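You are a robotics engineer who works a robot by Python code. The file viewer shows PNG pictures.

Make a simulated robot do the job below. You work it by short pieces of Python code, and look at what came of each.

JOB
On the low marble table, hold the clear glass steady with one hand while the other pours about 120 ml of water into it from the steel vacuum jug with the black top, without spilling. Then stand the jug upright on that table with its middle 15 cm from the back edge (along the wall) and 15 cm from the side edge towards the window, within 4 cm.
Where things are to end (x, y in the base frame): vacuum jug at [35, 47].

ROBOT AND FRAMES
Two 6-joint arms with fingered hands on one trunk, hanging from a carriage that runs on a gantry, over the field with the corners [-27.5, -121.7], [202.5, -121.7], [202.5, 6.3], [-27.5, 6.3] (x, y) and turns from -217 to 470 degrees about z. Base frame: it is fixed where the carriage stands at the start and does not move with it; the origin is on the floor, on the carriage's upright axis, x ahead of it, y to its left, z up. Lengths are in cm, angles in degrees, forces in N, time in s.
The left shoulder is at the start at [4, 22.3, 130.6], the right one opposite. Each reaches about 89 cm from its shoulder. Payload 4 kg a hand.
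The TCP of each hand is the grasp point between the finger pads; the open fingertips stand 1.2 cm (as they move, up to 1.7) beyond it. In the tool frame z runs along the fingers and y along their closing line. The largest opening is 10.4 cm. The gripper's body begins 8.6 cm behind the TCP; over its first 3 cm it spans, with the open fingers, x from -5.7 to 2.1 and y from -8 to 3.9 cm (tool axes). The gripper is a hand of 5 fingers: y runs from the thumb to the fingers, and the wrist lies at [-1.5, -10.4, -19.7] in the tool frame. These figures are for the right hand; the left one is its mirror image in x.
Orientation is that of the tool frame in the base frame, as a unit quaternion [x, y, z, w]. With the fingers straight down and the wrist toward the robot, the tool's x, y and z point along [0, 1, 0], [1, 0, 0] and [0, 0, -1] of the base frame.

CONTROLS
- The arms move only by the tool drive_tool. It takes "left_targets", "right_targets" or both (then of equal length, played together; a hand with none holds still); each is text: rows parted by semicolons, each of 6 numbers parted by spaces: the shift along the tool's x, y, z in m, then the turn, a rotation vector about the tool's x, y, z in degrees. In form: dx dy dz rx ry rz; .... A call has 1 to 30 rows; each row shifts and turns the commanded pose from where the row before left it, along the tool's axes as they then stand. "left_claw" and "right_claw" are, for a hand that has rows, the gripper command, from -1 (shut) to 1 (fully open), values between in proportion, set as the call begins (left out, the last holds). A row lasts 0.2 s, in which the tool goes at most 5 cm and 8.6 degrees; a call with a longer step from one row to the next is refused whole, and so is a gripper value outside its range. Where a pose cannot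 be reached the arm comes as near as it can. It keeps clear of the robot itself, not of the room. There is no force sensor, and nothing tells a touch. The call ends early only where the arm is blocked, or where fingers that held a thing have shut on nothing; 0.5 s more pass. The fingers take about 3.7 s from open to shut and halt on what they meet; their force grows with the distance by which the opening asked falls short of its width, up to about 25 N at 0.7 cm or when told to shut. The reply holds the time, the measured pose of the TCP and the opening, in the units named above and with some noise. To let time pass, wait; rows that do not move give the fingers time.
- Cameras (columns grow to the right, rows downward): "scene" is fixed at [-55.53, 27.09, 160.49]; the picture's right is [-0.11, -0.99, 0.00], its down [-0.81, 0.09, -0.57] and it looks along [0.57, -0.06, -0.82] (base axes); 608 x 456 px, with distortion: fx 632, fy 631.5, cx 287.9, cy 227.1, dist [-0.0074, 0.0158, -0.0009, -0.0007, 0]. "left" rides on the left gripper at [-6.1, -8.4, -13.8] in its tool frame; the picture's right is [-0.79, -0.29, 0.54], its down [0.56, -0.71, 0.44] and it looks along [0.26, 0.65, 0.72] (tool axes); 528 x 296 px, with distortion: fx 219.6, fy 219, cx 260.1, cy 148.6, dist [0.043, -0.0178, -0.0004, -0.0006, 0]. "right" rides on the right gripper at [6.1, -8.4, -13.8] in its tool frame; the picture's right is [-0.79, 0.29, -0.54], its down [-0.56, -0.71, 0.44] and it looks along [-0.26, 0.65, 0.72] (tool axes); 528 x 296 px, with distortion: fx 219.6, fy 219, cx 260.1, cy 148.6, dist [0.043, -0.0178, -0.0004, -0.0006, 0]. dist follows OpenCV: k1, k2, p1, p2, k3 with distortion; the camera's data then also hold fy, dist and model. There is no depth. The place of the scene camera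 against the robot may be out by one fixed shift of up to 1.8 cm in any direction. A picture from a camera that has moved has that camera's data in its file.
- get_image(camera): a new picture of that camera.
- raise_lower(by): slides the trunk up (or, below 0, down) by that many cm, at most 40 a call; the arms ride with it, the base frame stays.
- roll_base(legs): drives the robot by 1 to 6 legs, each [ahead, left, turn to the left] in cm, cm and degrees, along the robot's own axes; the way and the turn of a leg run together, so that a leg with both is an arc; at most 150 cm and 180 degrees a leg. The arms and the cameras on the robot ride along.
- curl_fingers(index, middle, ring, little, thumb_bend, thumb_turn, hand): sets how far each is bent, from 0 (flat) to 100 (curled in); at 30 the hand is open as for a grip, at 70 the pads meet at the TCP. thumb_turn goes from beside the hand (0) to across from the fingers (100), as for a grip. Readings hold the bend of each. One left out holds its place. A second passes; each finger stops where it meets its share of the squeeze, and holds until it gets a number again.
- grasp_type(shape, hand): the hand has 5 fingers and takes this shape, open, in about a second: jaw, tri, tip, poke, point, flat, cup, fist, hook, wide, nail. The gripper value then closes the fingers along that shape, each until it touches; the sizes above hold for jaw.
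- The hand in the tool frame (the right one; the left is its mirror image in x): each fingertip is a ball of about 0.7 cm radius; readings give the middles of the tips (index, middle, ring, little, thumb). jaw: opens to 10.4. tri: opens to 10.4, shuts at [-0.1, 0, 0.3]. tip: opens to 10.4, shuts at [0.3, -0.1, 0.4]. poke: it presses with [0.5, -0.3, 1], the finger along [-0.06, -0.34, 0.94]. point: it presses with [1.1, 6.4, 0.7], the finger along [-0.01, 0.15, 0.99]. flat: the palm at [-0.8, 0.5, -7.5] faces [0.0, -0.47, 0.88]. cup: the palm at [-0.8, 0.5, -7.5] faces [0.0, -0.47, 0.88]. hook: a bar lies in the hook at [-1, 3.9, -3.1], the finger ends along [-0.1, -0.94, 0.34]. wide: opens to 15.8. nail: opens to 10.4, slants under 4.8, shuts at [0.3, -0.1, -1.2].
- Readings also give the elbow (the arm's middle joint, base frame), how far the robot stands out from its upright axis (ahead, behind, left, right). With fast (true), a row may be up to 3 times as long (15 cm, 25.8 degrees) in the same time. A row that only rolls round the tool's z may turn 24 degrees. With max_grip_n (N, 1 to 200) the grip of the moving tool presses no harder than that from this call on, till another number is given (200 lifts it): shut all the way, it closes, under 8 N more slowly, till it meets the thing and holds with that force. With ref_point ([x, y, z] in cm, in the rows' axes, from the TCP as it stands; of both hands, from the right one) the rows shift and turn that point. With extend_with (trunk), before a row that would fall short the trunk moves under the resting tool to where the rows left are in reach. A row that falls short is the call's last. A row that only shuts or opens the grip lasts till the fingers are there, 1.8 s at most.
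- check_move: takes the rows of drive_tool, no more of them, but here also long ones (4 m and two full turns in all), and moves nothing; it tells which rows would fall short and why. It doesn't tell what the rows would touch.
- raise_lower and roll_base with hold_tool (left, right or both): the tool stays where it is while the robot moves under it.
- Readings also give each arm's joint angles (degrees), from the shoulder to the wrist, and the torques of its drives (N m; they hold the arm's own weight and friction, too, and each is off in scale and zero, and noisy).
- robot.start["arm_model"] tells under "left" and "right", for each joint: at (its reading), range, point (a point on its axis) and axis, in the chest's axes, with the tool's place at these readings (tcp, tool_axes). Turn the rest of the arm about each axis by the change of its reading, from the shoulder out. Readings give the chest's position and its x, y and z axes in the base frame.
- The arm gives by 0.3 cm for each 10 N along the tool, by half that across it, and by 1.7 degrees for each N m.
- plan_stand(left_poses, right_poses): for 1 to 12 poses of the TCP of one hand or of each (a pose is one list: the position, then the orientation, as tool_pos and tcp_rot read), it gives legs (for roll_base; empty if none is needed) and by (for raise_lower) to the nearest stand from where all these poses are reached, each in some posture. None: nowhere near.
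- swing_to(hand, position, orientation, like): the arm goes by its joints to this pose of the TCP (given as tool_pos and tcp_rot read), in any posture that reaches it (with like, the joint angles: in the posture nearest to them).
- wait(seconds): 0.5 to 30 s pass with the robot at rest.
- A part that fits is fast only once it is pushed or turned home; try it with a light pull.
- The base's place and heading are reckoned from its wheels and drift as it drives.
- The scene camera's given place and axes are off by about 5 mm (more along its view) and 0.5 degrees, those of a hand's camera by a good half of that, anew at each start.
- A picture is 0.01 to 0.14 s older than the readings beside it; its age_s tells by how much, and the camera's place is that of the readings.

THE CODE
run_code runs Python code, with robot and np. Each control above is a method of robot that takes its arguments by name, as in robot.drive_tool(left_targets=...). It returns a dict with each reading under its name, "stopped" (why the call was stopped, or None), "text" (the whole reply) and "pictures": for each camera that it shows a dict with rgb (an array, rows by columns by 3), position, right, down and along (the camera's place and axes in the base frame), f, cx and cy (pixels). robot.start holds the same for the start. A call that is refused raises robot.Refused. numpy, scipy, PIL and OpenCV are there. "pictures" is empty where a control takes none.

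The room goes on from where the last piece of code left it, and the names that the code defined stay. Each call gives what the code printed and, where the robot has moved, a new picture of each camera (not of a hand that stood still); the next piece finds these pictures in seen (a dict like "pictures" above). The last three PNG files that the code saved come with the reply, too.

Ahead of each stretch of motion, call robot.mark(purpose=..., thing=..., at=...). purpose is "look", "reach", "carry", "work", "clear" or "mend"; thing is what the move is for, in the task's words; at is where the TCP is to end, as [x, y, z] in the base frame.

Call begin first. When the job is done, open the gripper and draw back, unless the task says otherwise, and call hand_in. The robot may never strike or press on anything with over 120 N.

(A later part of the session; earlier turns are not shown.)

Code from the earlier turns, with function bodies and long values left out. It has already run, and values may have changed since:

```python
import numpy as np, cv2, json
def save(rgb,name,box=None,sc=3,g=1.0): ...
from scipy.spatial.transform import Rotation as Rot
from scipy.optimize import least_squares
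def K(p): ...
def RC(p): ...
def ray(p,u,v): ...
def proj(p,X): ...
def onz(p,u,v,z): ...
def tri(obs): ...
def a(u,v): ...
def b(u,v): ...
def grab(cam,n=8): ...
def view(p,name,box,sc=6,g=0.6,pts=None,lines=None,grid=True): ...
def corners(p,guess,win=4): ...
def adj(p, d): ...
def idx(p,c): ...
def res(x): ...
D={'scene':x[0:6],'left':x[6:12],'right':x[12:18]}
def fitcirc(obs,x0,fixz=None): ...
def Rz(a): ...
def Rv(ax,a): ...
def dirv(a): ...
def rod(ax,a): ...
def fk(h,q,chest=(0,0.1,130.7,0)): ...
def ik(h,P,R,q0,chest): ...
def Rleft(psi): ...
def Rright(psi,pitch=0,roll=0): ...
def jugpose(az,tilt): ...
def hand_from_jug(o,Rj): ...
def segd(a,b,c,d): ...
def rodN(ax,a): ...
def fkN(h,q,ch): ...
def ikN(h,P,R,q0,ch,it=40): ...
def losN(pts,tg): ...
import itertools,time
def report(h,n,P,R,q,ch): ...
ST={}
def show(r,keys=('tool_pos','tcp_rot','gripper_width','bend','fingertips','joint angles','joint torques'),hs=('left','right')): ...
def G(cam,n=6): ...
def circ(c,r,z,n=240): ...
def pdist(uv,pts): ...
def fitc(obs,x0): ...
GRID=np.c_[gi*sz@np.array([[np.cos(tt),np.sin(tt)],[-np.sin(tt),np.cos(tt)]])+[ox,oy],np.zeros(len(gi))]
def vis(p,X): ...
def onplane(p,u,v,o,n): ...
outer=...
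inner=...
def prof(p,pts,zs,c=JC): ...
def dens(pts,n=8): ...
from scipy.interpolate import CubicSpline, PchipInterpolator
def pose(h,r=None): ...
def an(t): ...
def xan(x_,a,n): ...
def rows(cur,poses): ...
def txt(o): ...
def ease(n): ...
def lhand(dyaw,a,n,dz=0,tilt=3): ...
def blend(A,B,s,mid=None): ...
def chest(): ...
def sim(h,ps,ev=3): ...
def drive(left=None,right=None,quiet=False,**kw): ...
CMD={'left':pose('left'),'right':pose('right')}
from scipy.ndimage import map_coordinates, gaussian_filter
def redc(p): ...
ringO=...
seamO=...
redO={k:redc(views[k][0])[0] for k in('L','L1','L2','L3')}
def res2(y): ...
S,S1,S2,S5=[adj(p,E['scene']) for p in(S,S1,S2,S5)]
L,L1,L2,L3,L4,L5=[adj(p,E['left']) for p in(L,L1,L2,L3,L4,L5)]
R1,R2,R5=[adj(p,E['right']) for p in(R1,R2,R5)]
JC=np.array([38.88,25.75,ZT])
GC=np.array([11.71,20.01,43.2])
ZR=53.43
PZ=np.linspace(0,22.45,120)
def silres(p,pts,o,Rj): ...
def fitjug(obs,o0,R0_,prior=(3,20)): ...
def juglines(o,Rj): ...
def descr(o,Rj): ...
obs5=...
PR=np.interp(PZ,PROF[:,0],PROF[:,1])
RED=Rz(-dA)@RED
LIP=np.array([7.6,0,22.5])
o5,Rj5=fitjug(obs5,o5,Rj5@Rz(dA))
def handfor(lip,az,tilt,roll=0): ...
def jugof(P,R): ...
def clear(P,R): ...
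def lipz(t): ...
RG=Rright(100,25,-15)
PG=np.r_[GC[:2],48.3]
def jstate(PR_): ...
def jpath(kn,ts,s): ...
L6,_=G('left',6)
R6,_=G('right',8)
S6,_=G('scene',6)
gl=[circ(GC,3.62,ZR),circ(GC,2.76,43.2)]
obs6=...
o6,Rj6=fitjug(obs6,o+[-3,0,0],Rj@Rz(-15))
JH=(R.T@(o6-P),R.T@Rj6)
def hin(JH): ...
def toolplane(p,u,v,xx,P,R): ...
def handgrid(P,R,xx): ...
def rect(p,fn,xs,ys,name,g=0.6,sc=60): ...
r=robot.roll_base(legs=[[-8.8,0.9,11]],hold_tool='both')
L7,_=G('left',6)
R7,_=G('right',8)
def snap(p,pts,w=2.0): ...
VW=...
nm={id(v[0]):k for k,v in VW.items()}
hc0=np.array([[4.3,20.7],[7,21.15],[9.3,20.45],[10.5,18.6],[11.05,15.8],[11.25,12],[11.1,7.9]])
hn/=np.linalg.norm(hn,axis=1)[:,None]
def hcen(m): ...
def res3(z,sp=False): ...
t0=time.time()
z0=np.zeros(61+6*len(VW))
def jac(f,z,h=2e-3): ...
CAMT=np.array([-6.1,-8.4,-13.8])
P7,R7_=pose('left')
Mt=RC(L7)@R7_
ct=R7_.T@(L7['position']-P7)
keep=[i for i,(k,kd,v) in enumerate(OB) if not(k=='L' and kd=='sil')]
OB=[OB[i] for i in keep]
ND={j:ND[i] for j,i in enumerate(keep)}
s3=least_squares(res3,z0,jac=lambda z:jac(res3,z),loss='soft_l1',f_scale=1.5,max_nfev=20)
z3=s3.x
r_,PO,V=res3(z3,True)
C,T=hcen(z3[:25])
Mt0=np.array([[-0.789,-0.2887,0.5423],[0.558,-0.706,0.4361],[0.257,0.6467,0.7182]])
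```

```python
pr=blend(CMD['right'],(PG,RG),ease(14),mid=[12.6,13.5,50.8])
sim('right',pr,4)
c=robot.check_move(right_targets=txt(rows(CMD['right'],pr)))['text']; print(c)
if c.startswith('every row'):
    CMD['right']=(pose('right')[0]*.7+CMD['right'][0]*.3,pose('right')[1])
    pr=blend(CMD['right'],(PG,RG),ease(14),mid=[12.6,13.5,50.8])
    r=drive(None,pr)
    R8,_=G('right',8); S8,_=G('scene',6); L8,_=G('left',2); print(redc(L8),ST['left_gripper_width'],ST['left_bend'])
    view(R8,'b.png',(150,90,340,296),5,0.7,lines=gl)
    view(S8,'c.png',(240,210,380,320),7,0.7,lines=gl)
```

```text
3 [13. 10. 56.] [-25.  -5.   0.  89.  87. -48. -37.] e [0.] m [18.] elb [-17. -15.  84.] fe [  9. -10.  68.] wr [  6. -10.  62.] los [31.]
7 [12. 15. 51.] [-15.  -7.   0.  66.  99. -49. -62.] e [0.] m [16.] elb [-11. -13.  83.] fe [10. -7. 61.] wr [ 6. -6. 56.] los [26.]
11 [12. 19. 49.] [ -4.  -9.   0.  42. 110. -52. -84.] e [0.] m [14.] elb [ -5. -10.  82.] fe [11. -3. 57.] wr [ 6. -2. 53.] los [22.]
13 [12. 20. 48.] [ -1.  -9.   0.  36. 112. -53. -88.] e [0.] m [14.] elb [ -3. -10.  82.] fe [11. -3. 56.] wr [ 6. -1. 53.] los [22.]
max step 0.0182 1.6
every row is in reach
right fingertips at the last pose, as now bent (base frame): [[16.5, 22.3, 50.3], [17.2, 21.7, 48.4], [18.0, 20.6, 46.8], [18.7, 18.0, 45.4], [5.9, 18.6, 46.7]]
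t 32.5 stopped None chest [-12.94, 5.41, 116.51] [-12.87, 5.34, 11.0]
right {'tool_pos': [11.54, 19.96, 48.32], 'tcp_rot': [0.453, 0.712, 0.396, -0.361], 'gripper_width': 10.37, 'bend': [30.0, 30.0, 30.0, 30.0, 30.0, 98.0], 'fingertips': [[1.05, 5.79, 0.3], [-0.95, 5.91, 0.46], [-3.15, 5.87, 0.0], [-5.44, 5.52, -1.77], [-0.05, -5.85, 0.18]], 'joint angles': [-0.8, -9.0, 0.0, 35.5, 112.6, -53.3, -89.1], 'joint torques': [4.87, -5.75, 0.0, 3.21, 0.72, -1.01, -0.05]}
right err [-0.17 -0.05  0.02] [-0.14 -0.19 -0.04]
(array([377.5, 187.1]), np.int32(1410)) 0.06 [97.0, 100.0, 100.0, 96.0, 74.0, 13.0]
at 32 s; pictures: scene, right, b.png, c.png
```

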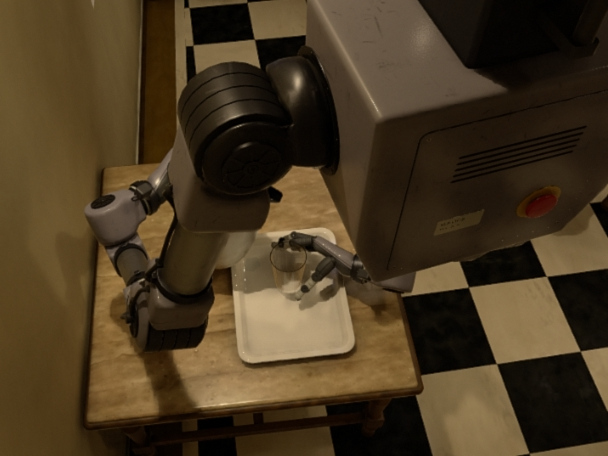

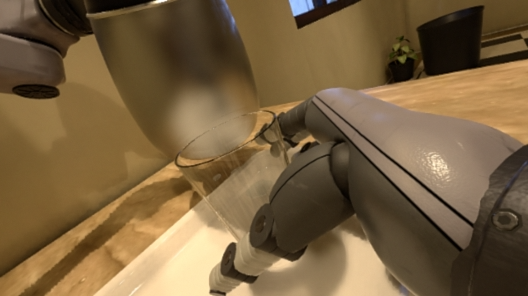

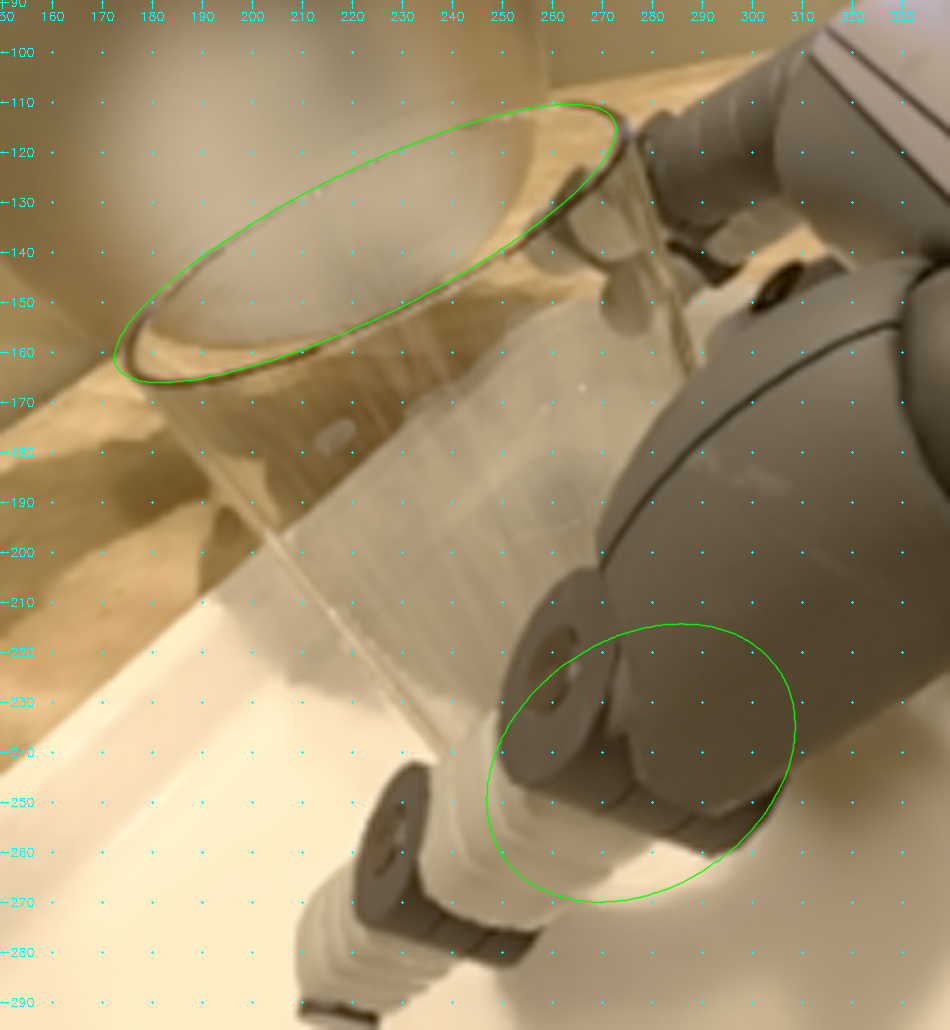

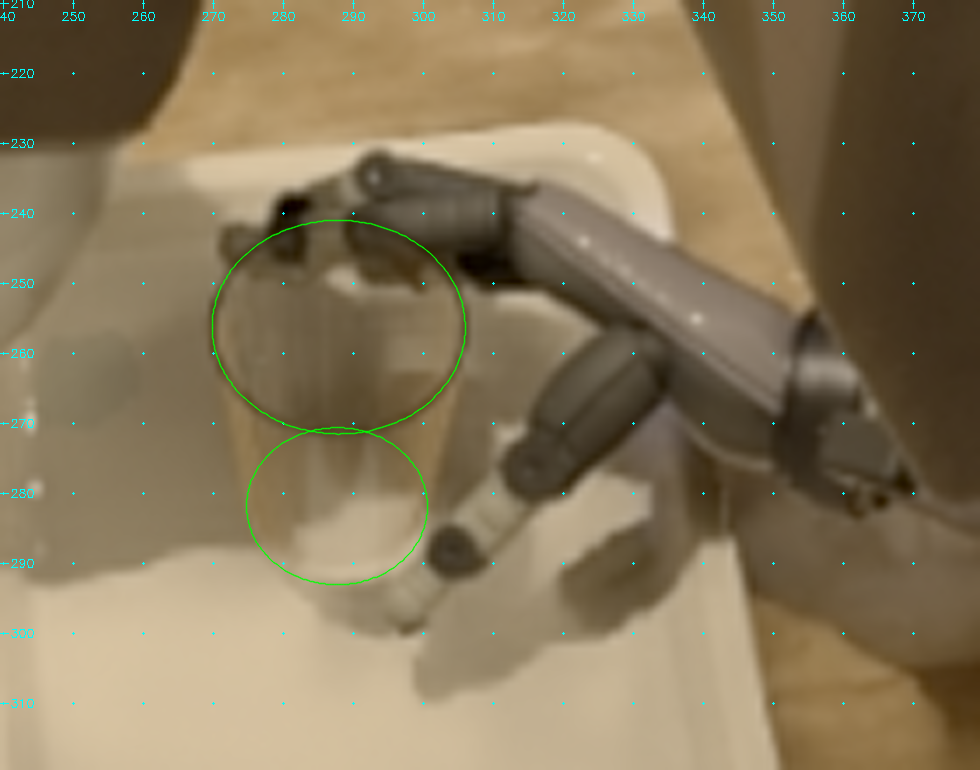

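```python
P,R=CMD['right']
r=drive(None,[(P+[.25,0,0],R)]+[(P+[.25,0,0],R)]*2,right_claw=-1,max_grip_n=8)
R9,_=G('right',10); S9,_=G('scene',8); L9,_=G('left',2); print(redc(L9),ST['left_gripper_width'],ST['left_bend'])
view(R9,'b.png',(150,90,340,296),5,0.7,lines=gl)
view(S9,'c.png',(240,210,380,320),7,0.7,lines=gl)
view(R8,'a.png',(165,100,300,250),8,1.0)
```

```text
t 34.3 stopped None chest [-12.93, 5.41, 116.51] [-12.87, 5.34, 11.0]
right {'tool_pos': [11.96, 20.23, 48.14], 'tcp_rot': [0.453, 0.712, 0.396, -0.361], 'gripper_width': 7.2, 'bend': [33.0, 49.0, 50.0, 49.0, 44.0, 99.0], 'fingertips': [[0.97, 5.24, 0.48], [-0.95, 3.41, 0.36], [-2.91, 3.27, 0.04], [-5.01, 3.54, -1.14], [-0.01, -4.24, 0.23]], 'joint angles': [-0.3, -9.1, 0.0, 35.1, 112.5, -53.2, -89.0], 'joint torques': [4.35, -6.15, -0.03, 3.97, 0.59, -0.91, 0.05]}
right err [ 0.    0.22 -0.16] [-0.14 -0.19 -0.04]
(array([377.1, 187.5]), np.int32(1432)) 0.06 [97.0, 100.0, 100.0, 96.0, 74.0, 13.0]
at 34 s; pictures: scene, right, b.png, c.png, a.png
```

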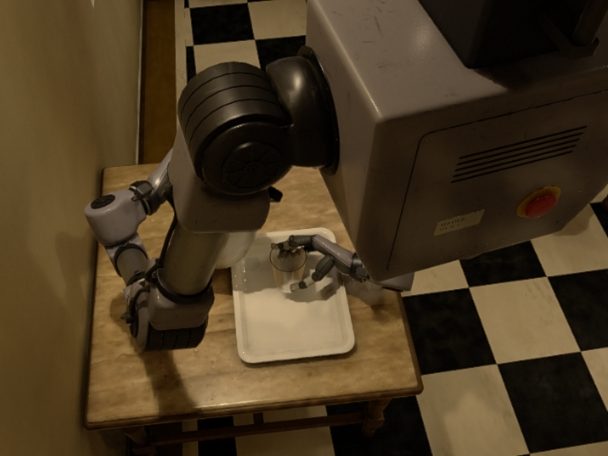

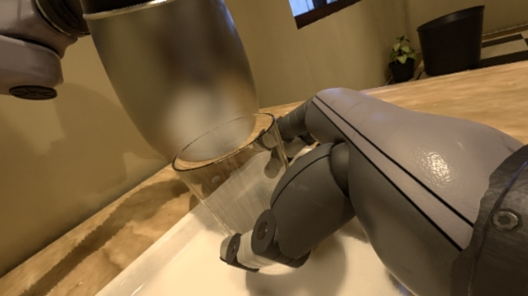

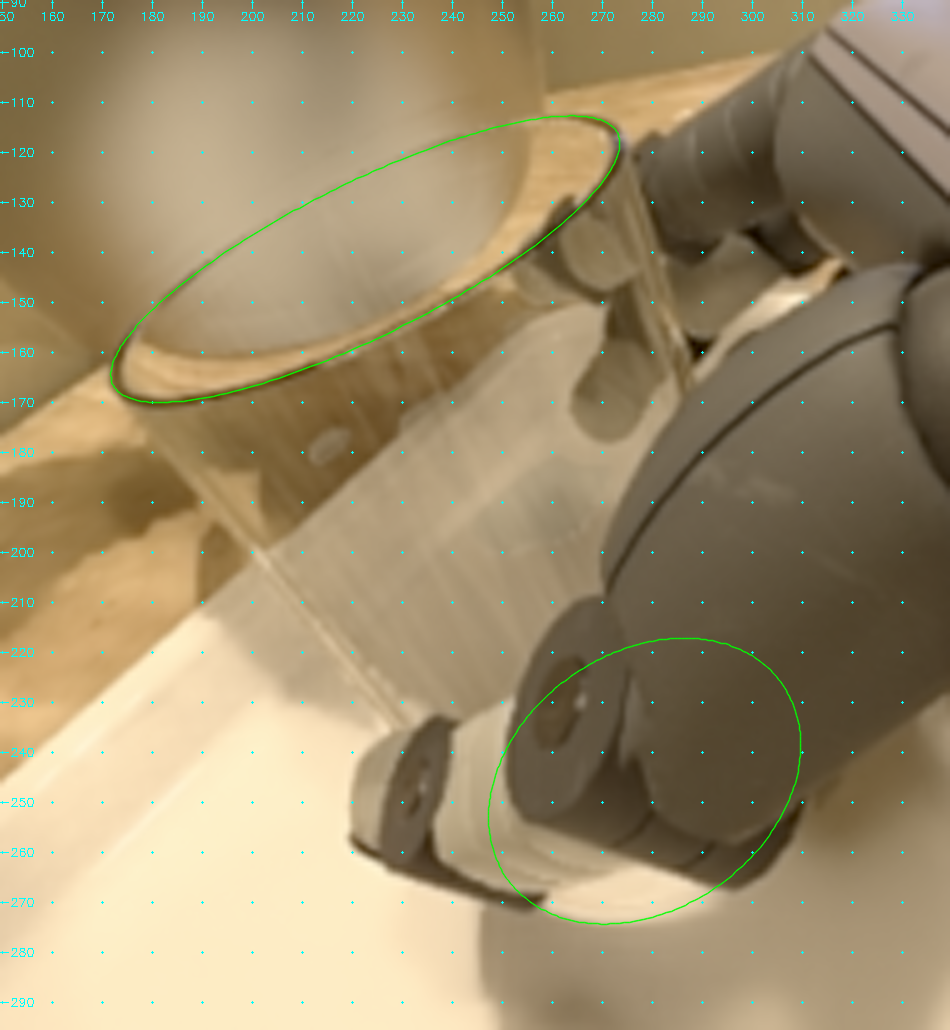

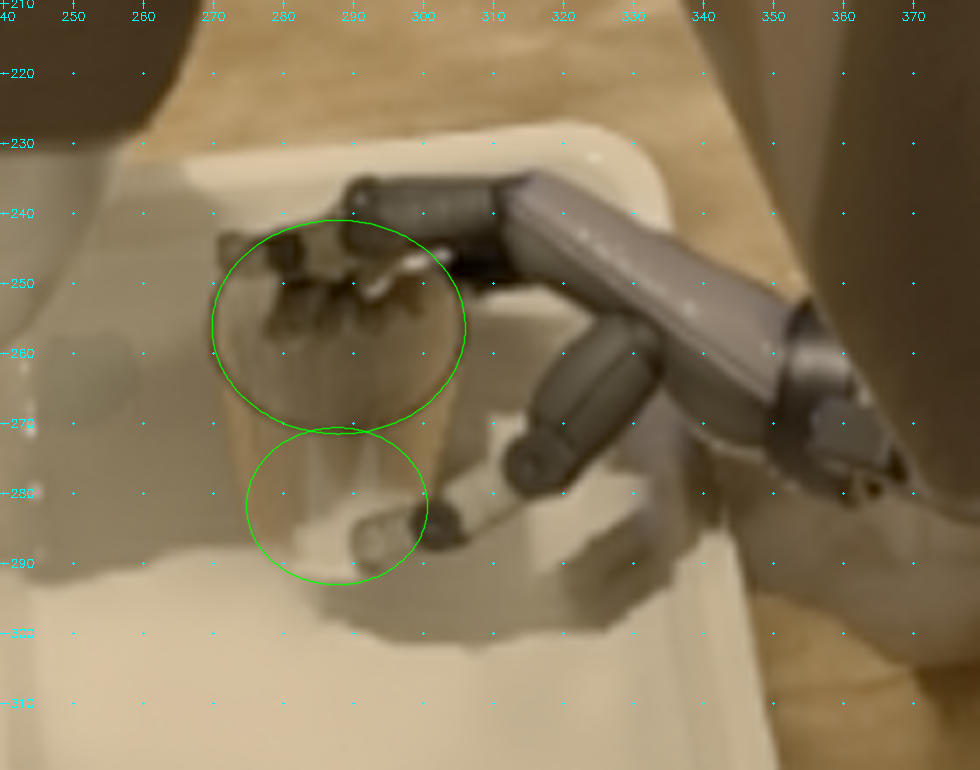

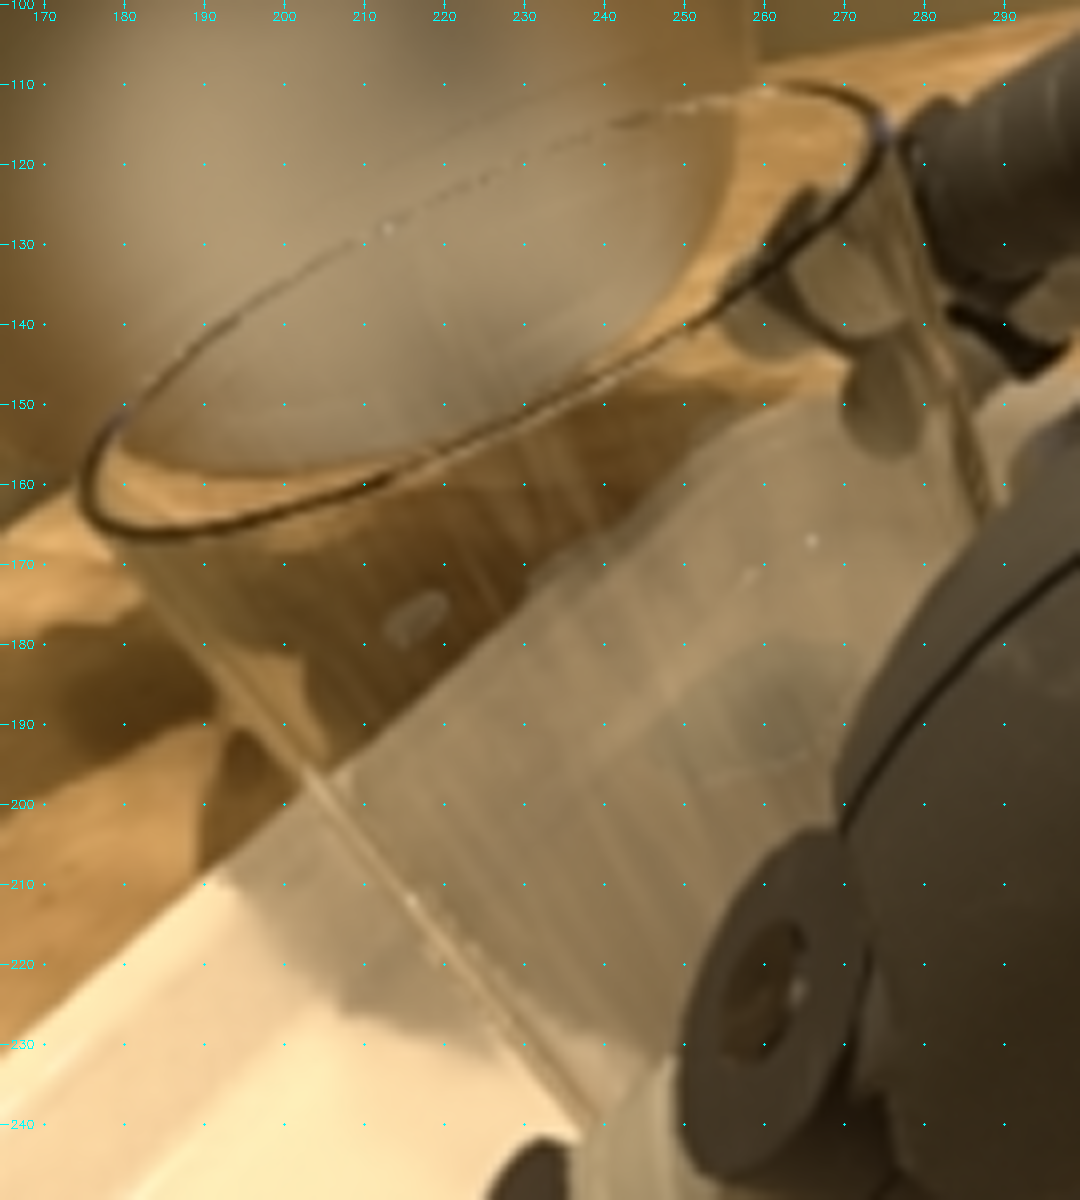

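```python
rim8=[(175.3,160),(177,164.5),(183,166.6),(196,164.5),(212,159.7),(232,150.5),(252,139.5),(266,129),(273,121),(274,114),(269,111.2),(263,110.3),(243,114.5),(225,121.8),(205,132.3),(192,141),(179,152.5)]
c8,e=fitcirc([(R8,rim8)],[11.7,20,3.6,ZR],ZR); print(c8,e)
f=lambda x_:pdist(proj(R8,circ(x_,3.62,x_[2])),rim8); s_=least_squares(f,[11.7,20,ZR]); c8=s_.x; print(c8,np.abs(s_.fun).max())
zs=np.arange(45.,53.5,1)
print(np.c_[zs-c8[2]+ZR,prof(R8,dens([(178,168),(190,183.5),(201,196.7),(218,217.5),(237,241)],20),zs,c8),prof(R8,dens([(277,118),(282.5,138),(289.5,163)],20),zs,c8)].T.round(2))
zs=np.arange(43.5,53.5,1)
print(np.c_[zs,prof(R2,dens([(152,241),(180,253),(212,266.5)],20),zs,GC),prof(R2,dens([(204.5,187),(225,211),(244,234)],20),zs,GC)].T.round(2))
PAZ=-120; ROLL=-4
def pourstate(t,bk=1.5,lat=0): return [*(GC[:2]-bk*dirv(PAZ)[:2]+lat*dirv(PAZ+90)[:2]),lipz(t)+.3,PAZ,t,ROLL]
print(jstate(CMD['left']))
pl=jpath([pourstate(34),pourstate(48)],[0,.5,1],ease(16))
sim('left',pl,4); print([clear(*p) for p in pl[::3]])
robot.mark(purpose='work',thing='vacuum jug',at=pl[-1][0].round(1).tolist())
r=drive(pl)
La,_=G('left',4); Ra,_=G('right',6); Sa,_=G('scene',4); print(redc(La),ST['right_gripper_width'],ST['right_bend'])
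print([an(t).round(1).tolist() for t in ST['left_fingertips']])
jl=juglines(*jugof(*pose('left')))
view(La,'a.png',(130,100,450,296),4,0.45,lines=jl)
view(Ra,'b.png',(60,0,340,296),4,0.7,lines=gl+jl)
```

```text
[11.71 19.75  3.57 53.43] 0.11
[11.82866042 19.98011753 53.35084187] 0.6591574395945506
[[45.08 46.08 47.08 48.08 49.08 50.08 51.08 52.08 53.08]
 [ 3.01  2.99  3.09  3.19  3.29  3.38  3.49  3.58  3.65]
 [ 8.85  7.19  5.63  4.29  3.44  3.38  3.48  3.58  3.69]]
[[43.5  44.5  45.5  46.5  47.5  48.5  49.5  50.5  51.5  52.5 ]
 [ 2.96  2.78  2.89  3.01  3.13  3.25  3.36  3.48  3.59  3.7 ]
 [ 2.65  2.76  2.87  2.98  3.09  3.19  3.29  3.39  3.49  3.59]]
[  14.26838371   21.05845546   69.35005911 -114.56793436   19.99745327   -3.22204294]
3 [22. 31. 69.] [ -5.  20.   0.  65. -68.  71. 133.] e [0.] m [39.] elb [-15.  40.  84.] fe [ 9. 50. 67.] wr [12. 51. 73.] los [11.]
7 [21. 30. 69.] [ -6.  21.   0.  69. -73.  70. 129.] e [0.] m [43.] elb [-16.  40.  84.] fe [ 9. 50. 69.] wr [12. 50. 74.] los [11.]
11 [21. 30. 68.] [ -8.  21.   0.  75. -77.  65. 125.] e [0.] m [44.] elb [-17.  40.  84.] fe [ 9. 49. 70.] wr [11. 48. 76.] los [11.]
15 [21. 29. 68.] [-10.  21.   0.  78. -80.  63. 123.] e [0.] m [44.] elb [-18.  40.  84.] fe [ 9. 48. 71.] wr [11. 48. 76.] los [10.]
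max step 0.0032 2.7
[(np.float64(48.5), np.float64(4.1)), (np.float64(47.9), np.float64(4.5)), (np.float64(47.3), np.float64(5.2)), (np.float64(47.0), np.float64(5.8)), (np.float64(47.0), np.float64(6.1)), (np.float64(47.2), np.float64(6.1))]
t 38.1 stopped None chest [-12.94, 5.41, 116.51] [-12.87, 5.34, 11.0]
left {'tool_pos': [20.65, 29.35, 67.79], 'tcp_rot': [0.753, 0.505, -0.223, 0.357], 'gripper_width': 0.03, 'bend': [97.0, 100.0, 100.0, 96.0, 74.0, 13.0], 'fingertips': [[-0.66, -0.53, -5.37], [1.03, -0.28, -5.99], [2.66, -0.15, -6.21], [4.39, 0.11, -6.43], [-4.88, 4.89, -4.24]], 'joint angles': [-9.5, 20.9, 0.0, 77.6, -79.4, 63.7, 122.7], 'joint torques': [9.83, 5.03, 0.22, 10.21, 3.53, 0.85, 0.17]}
left err [ 0.09  0.12 -0.05] [-0.32  0.13 -0.18]
(array([376.7, 180.1]), np.int32(1377)) 6.74 [35.0, 50.0, 47.0, 47.0, 47.0, 99.0]
[[-0.7, 0.1, 2.4], [1.0, 0.0, 1.7], [2.7, 0.0, 1.4], [4.4, 0.2, 1.1], [-4.9, 5.4, 0.8]]
at 38 s; pictures: scene, right, left, a.png, b.png
```

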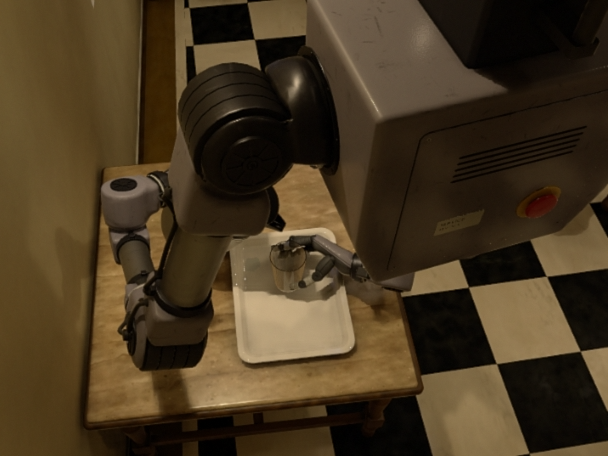

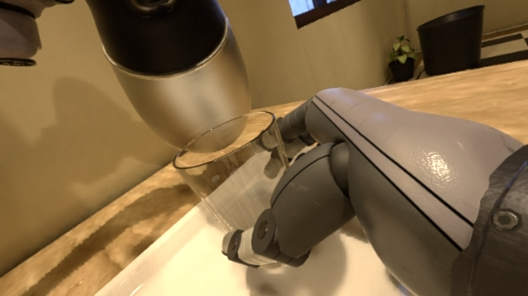

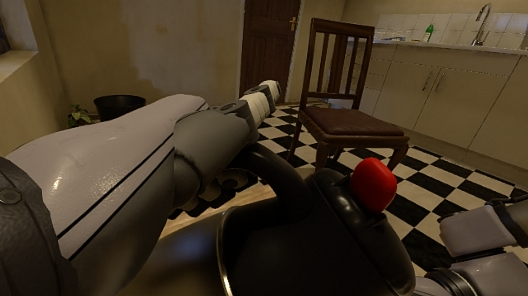

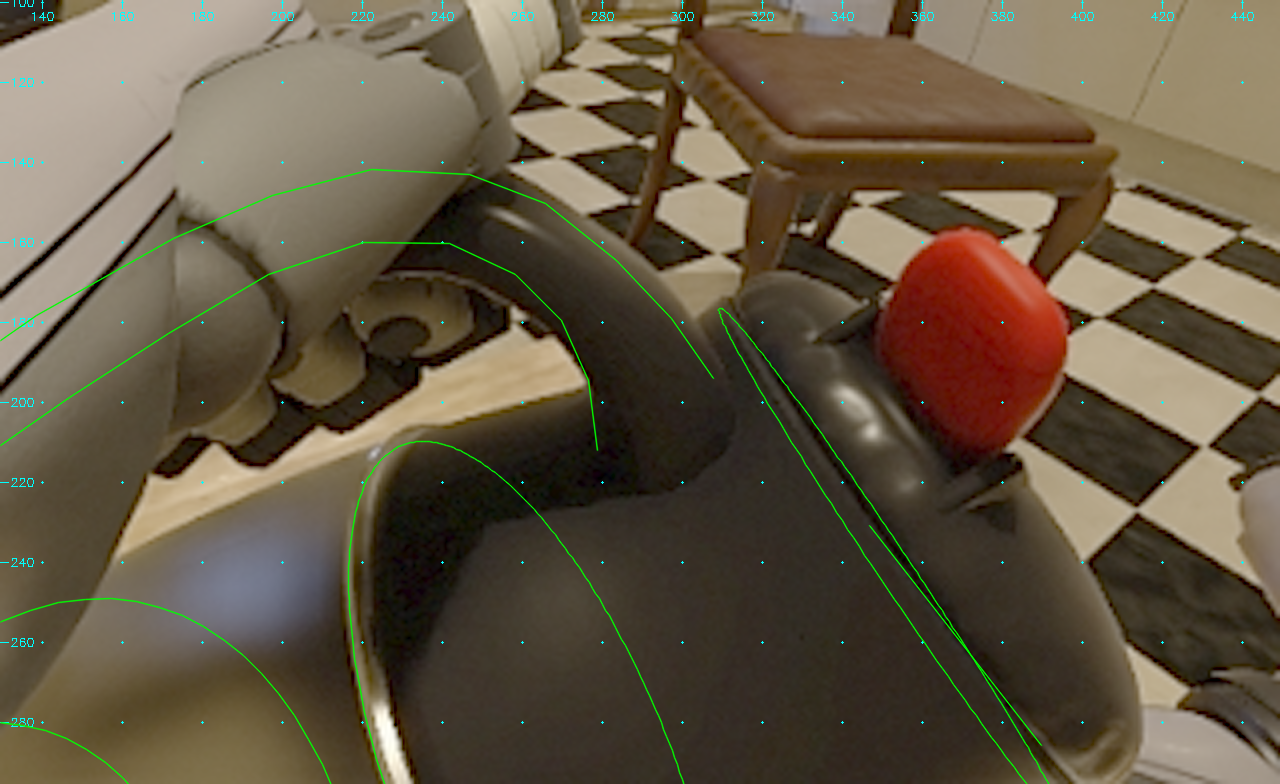

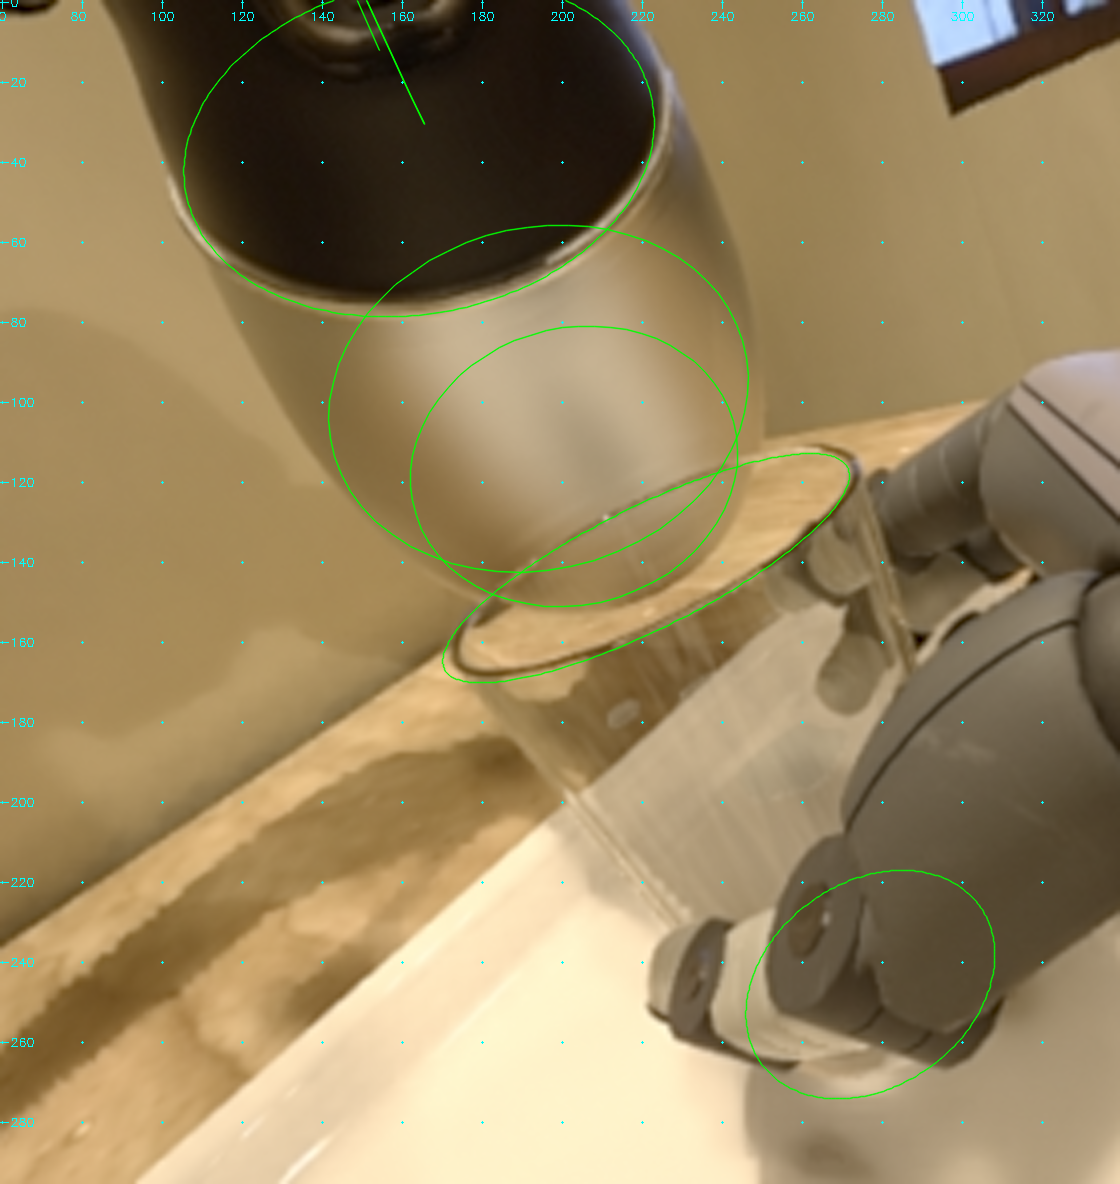

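```python
def ridge(p,pts,w=2.5):
    g=gaussian_filter(p['rgbf'].mean(2),0.6); o=[]; pts=np.array(pts); T=np.roll(pts,-1,0)-np.roll(pts,1,0)
    for q,t_ in zip(pts,T):
        d=np.array([-t_[1],t_[0]])/np.linalg.norm(t_); t=np.arange(-w,w+.01,.1); f=lambda s:map_coordinates(g,[q[1]+s*d[1],q[0]+s*d[0]],order=3)
        m=np.minimum(f(t+2),f(t-2))-f(t); i=m.argmax()
        if m[i]>6 and 0<i<len(t)-1: o.append(q+t[i]*d)
    return np.array(o)
def findglass(p,c0):
    for w in(4,2):
        pts=ridge(p,proj(p,circ(c0,3.62,c0[2],61))[:-1],w)
        s_=least_squares(lambda x_:pdist(proj(p,circ(x_,3.62,x_[2])),pts),c0,loss='soft_l1',f_scale=.4); c0=s_.x
    return c0,len(pts),np.median(s_.fun).round(2)
RREF=dict(Ra)
cg,n_,e=findglass(RREF,np.array([11.83,20,53.5])); print(cg,n_,e)
ZB=cg[2]-9.5   # inner bottom
rin=lambda h:3.70-0.098*(9.5-h)-0.19
vol=lambda h:np.pi*h/3*(rin(0)**2+rin(0)*rin(h)+rin(h)**2)
hs=np.linspace(0,9.5,96); hfor=lambda v:np.interp(v,vol(hs),hs)
print('full',vol(9.5),[(v,hfor(v).round(2)) for v in(40,60,80,100,120,140)])
def GR(n=3):
    p,_=G('right',n); q=dict(RREF); q['rgbf']=p['rgbf']; q['rgb']=p['rgb']; return q
lev=lambda v:circ(cg,rin(hfor(v)),ZB+hfor(v),80)
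view(Sa,'c.png',(255,200,335,305),9,0.6,lines=[circ(cg,3.62,cg[2])])
view(Ra,'a.png',(100,0,220,60),9,0.5)
view(Ra,'b.png',(160,100,310,270),6,0.8,lines=[lev(v) for v in(40,80,120)])
```

```text
[11.93126833 20.02264565 53.42620136] 40 0.23
full 278.7896387089521 [(40, np.float64(1.79)), (60, np.float64(2.61)), (80, np.float64(3.38)), (100, np.float64(4.11)), (120, np.float64(4.81)), (140, np.float64(5.48))]
at 38 s; pictures: c.png, a.png, b.png
```

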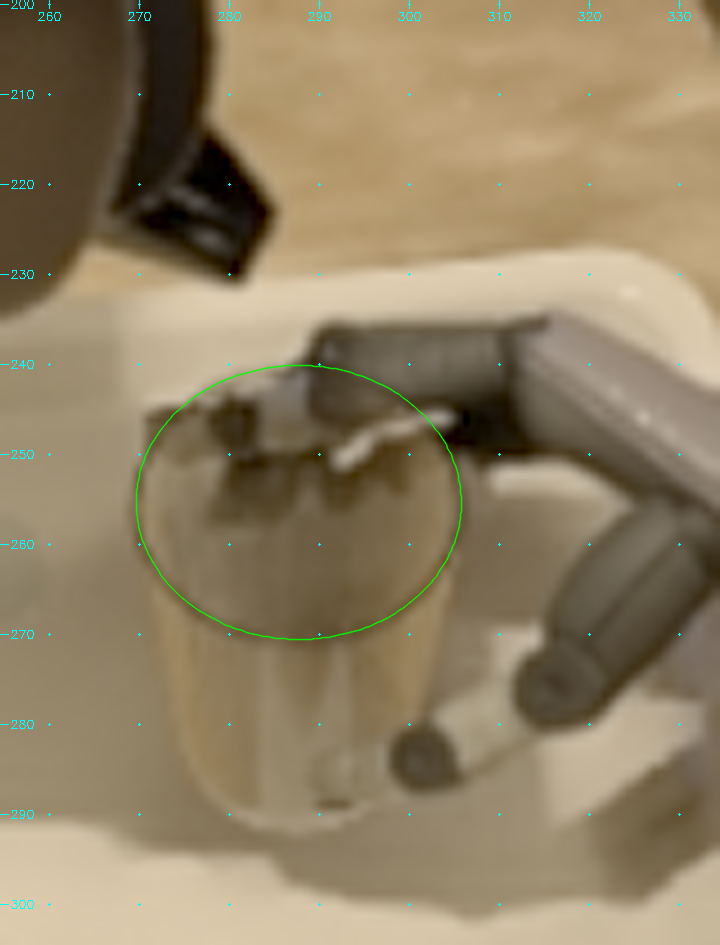

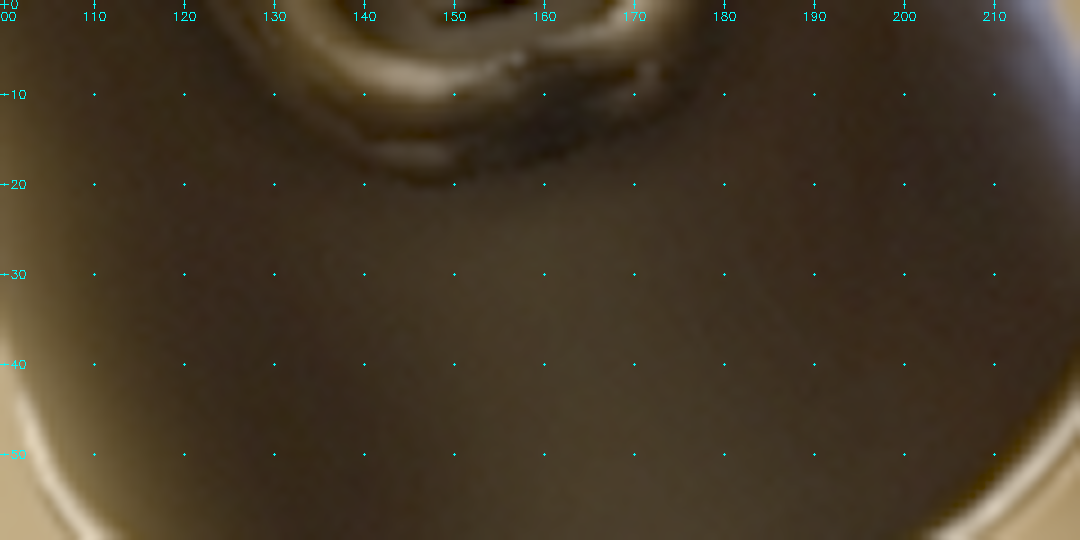

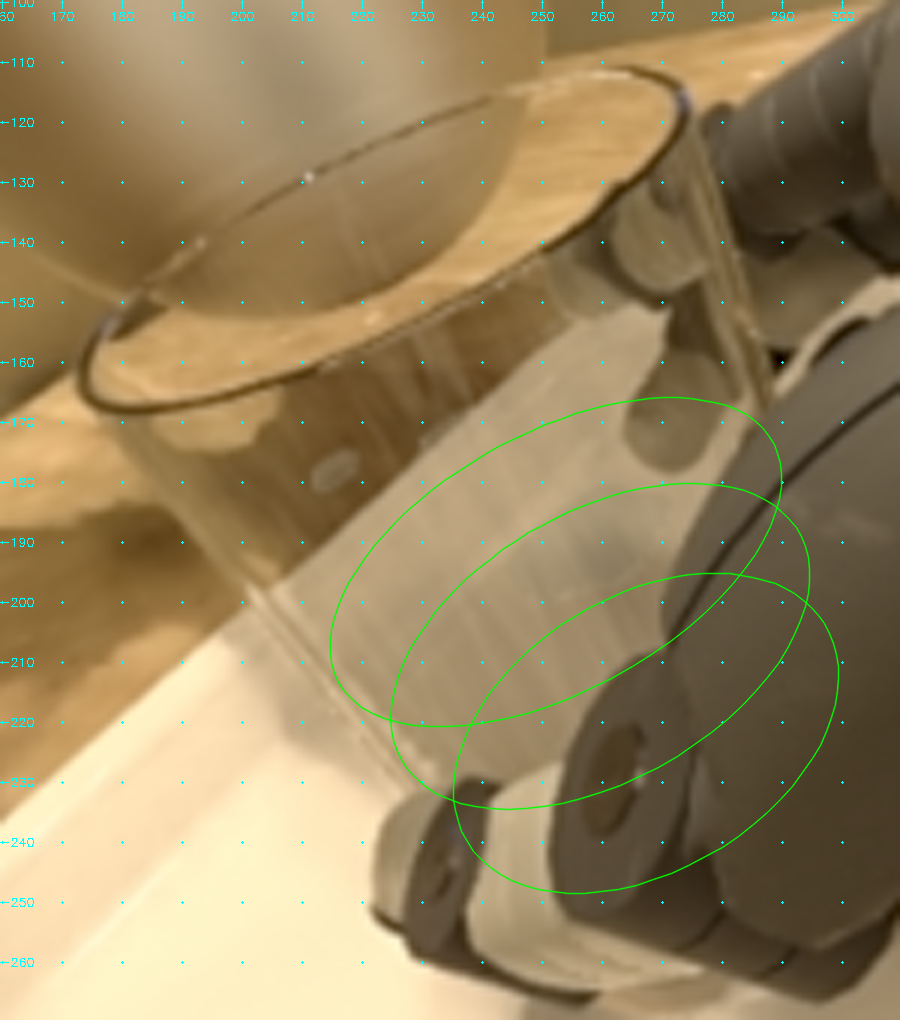

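```python
X,e=tri([(Sa,283,227),(Ra,155,6)]); print(X,e,jstate(CMD['left']).round(2))
def fixlip(X):
    global JH
    P,R=CMD['left']; o,Rj=jugof(P,R); piv=o+Rj@[-11,0,16]; a_=o+Rj@LIP-piv; b_=X-piv
    w=np.cross(a_,b_)/np.linalg.norm(a_)/np.linalg.norm(b_); Rj=Rot.from_rotvec(w).as_matrix()@Rj; o=X-Rj@LIP
    JH=(R.T@(o-P),R.T@Rj); print('now',jstate(CMD['left']).round(2))
JH6=JH; fixlip(X); GC[:2]=cg[:2]
def lipz(t): return max(46.1+22.5*np.cos(np.radians(t))-.7*np.sin(np.radians(t)),55.9)
def tiltto(t,n,bk=1.2):
    pl=jpath([pourstate(t,bk)],[0,1],np.arange(1,n+1)/n); r=drive(pl,quiet=True)
    print('t',r['t'],r['stopped'],jstate(pose('left')).round(2),clear(*CMD['left']),r['left_gripper_width'],r['left_bend'],r['right_gripper_width']); return r
def look(n=2,lv=()):
    global Rp
    Rp=GR(n); Lp,_=G('left',1); print(redc(Lp))
    view(Rp,'a.png',(130,0,320,260),4,0.7,pts=[jstate(CMD['left'])[:3]],lines=[lev(v) for v in lv])
robot.mark(purpose='work',thing='vacuum jug',at=handfor(np.array(pourstate(70)[:3]),PAZ,70,ROLL)[0].round(1).tolist())
r=tiltto(55,8); look()
```

```text
[12.74 20.99 61.86] [0.25, 0.25] [  12.46   21.31   61.54 -120.     48.     -4.  ]
now [  12.74   20.99   61.86 -119.03   46.97   -3.48]
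t 40.2 None [  12.64   21.16   58.7  -120.03   54.89   -3.92] (np.float64(46.6), np.float64(5.1)) 0.03 [97.0, 100.0, 100.0, 96.0, 74.0, 13.0] 6.58
(array([373.5, 179. ]), np.int32(1618))
at 40 s; pictures: scene, left, a.png
```

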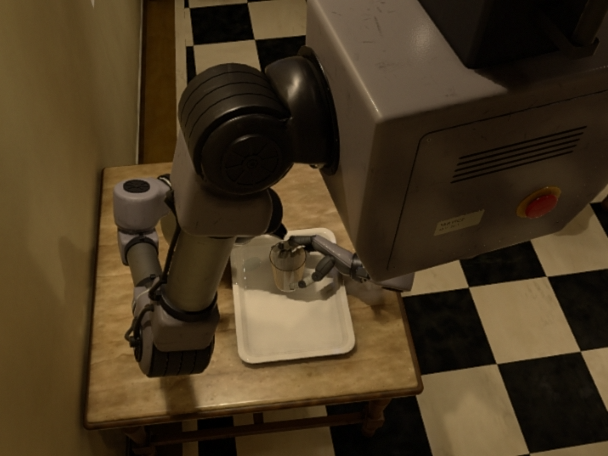

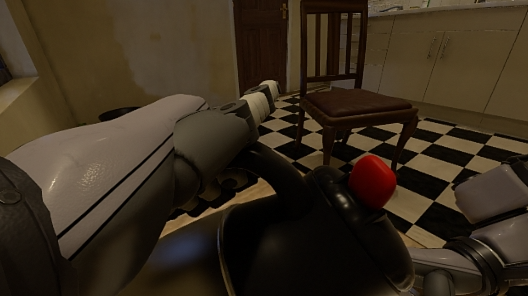

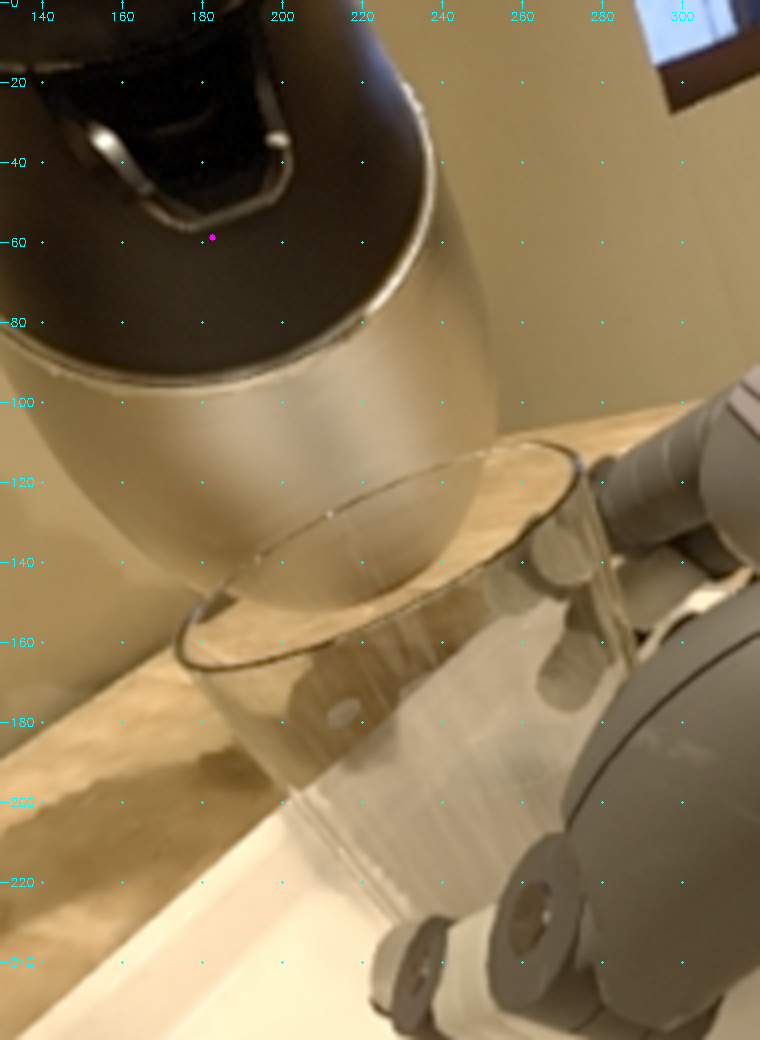

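```python
def liptrack(u,v):
    X0=jstate(CMD['left'])[:3]; c,d=ray(RREF,u,v); fixlip(c+d*((X0-c)@d))
liptrack(187,53.5)
print(findglass(Rp,cg))
r=tiltto(57,4); look()
```

```text
now [  12.85   20.84   58.9  -119.11   54.54   -3.36]
(array([12.00111854, 20.02478047, 53.45088276]), 41, np.float64(0.26))
t 41.4 None [  12.46   21.15   58.11 -120.3    56.72   -4.02] (np.float64(46.6), np.float64(4.6)) 0.03 [97.0, 100.0, 100.0, 96.0, 74.0, 13.0] 6.6
(array([372.3, 178.3]), np.int32(1633))
at 41 s; pictures: scene, left, a.png
```

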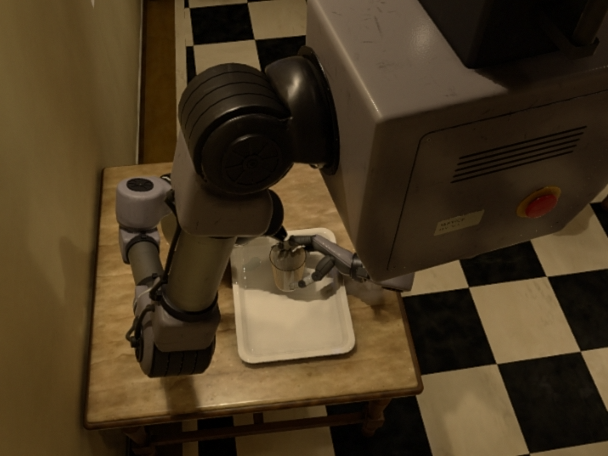

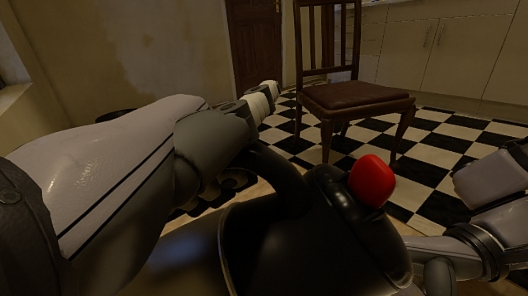

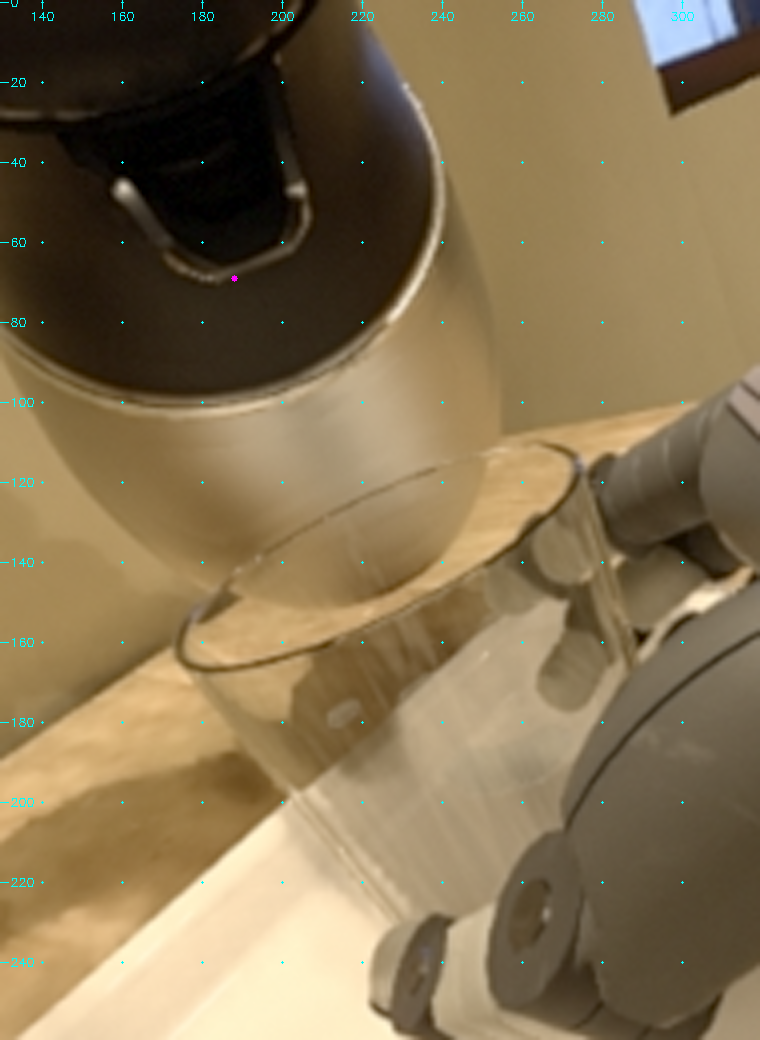

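```python
r=tiltto(60,4); look()
```

```text
t 42.4 None [  12.73   21.2    57.   -120.01   60.02   -3.76] (np.float64(46.6), np.float64(3.6)) 0.03 [98.0, 100.0, 100.0, 96.0, 74.0, 13.0] 6.61
(array([371.9, 176.9]), np.int32(1621))
at 42 s; pictures: scene, left, a.png
```

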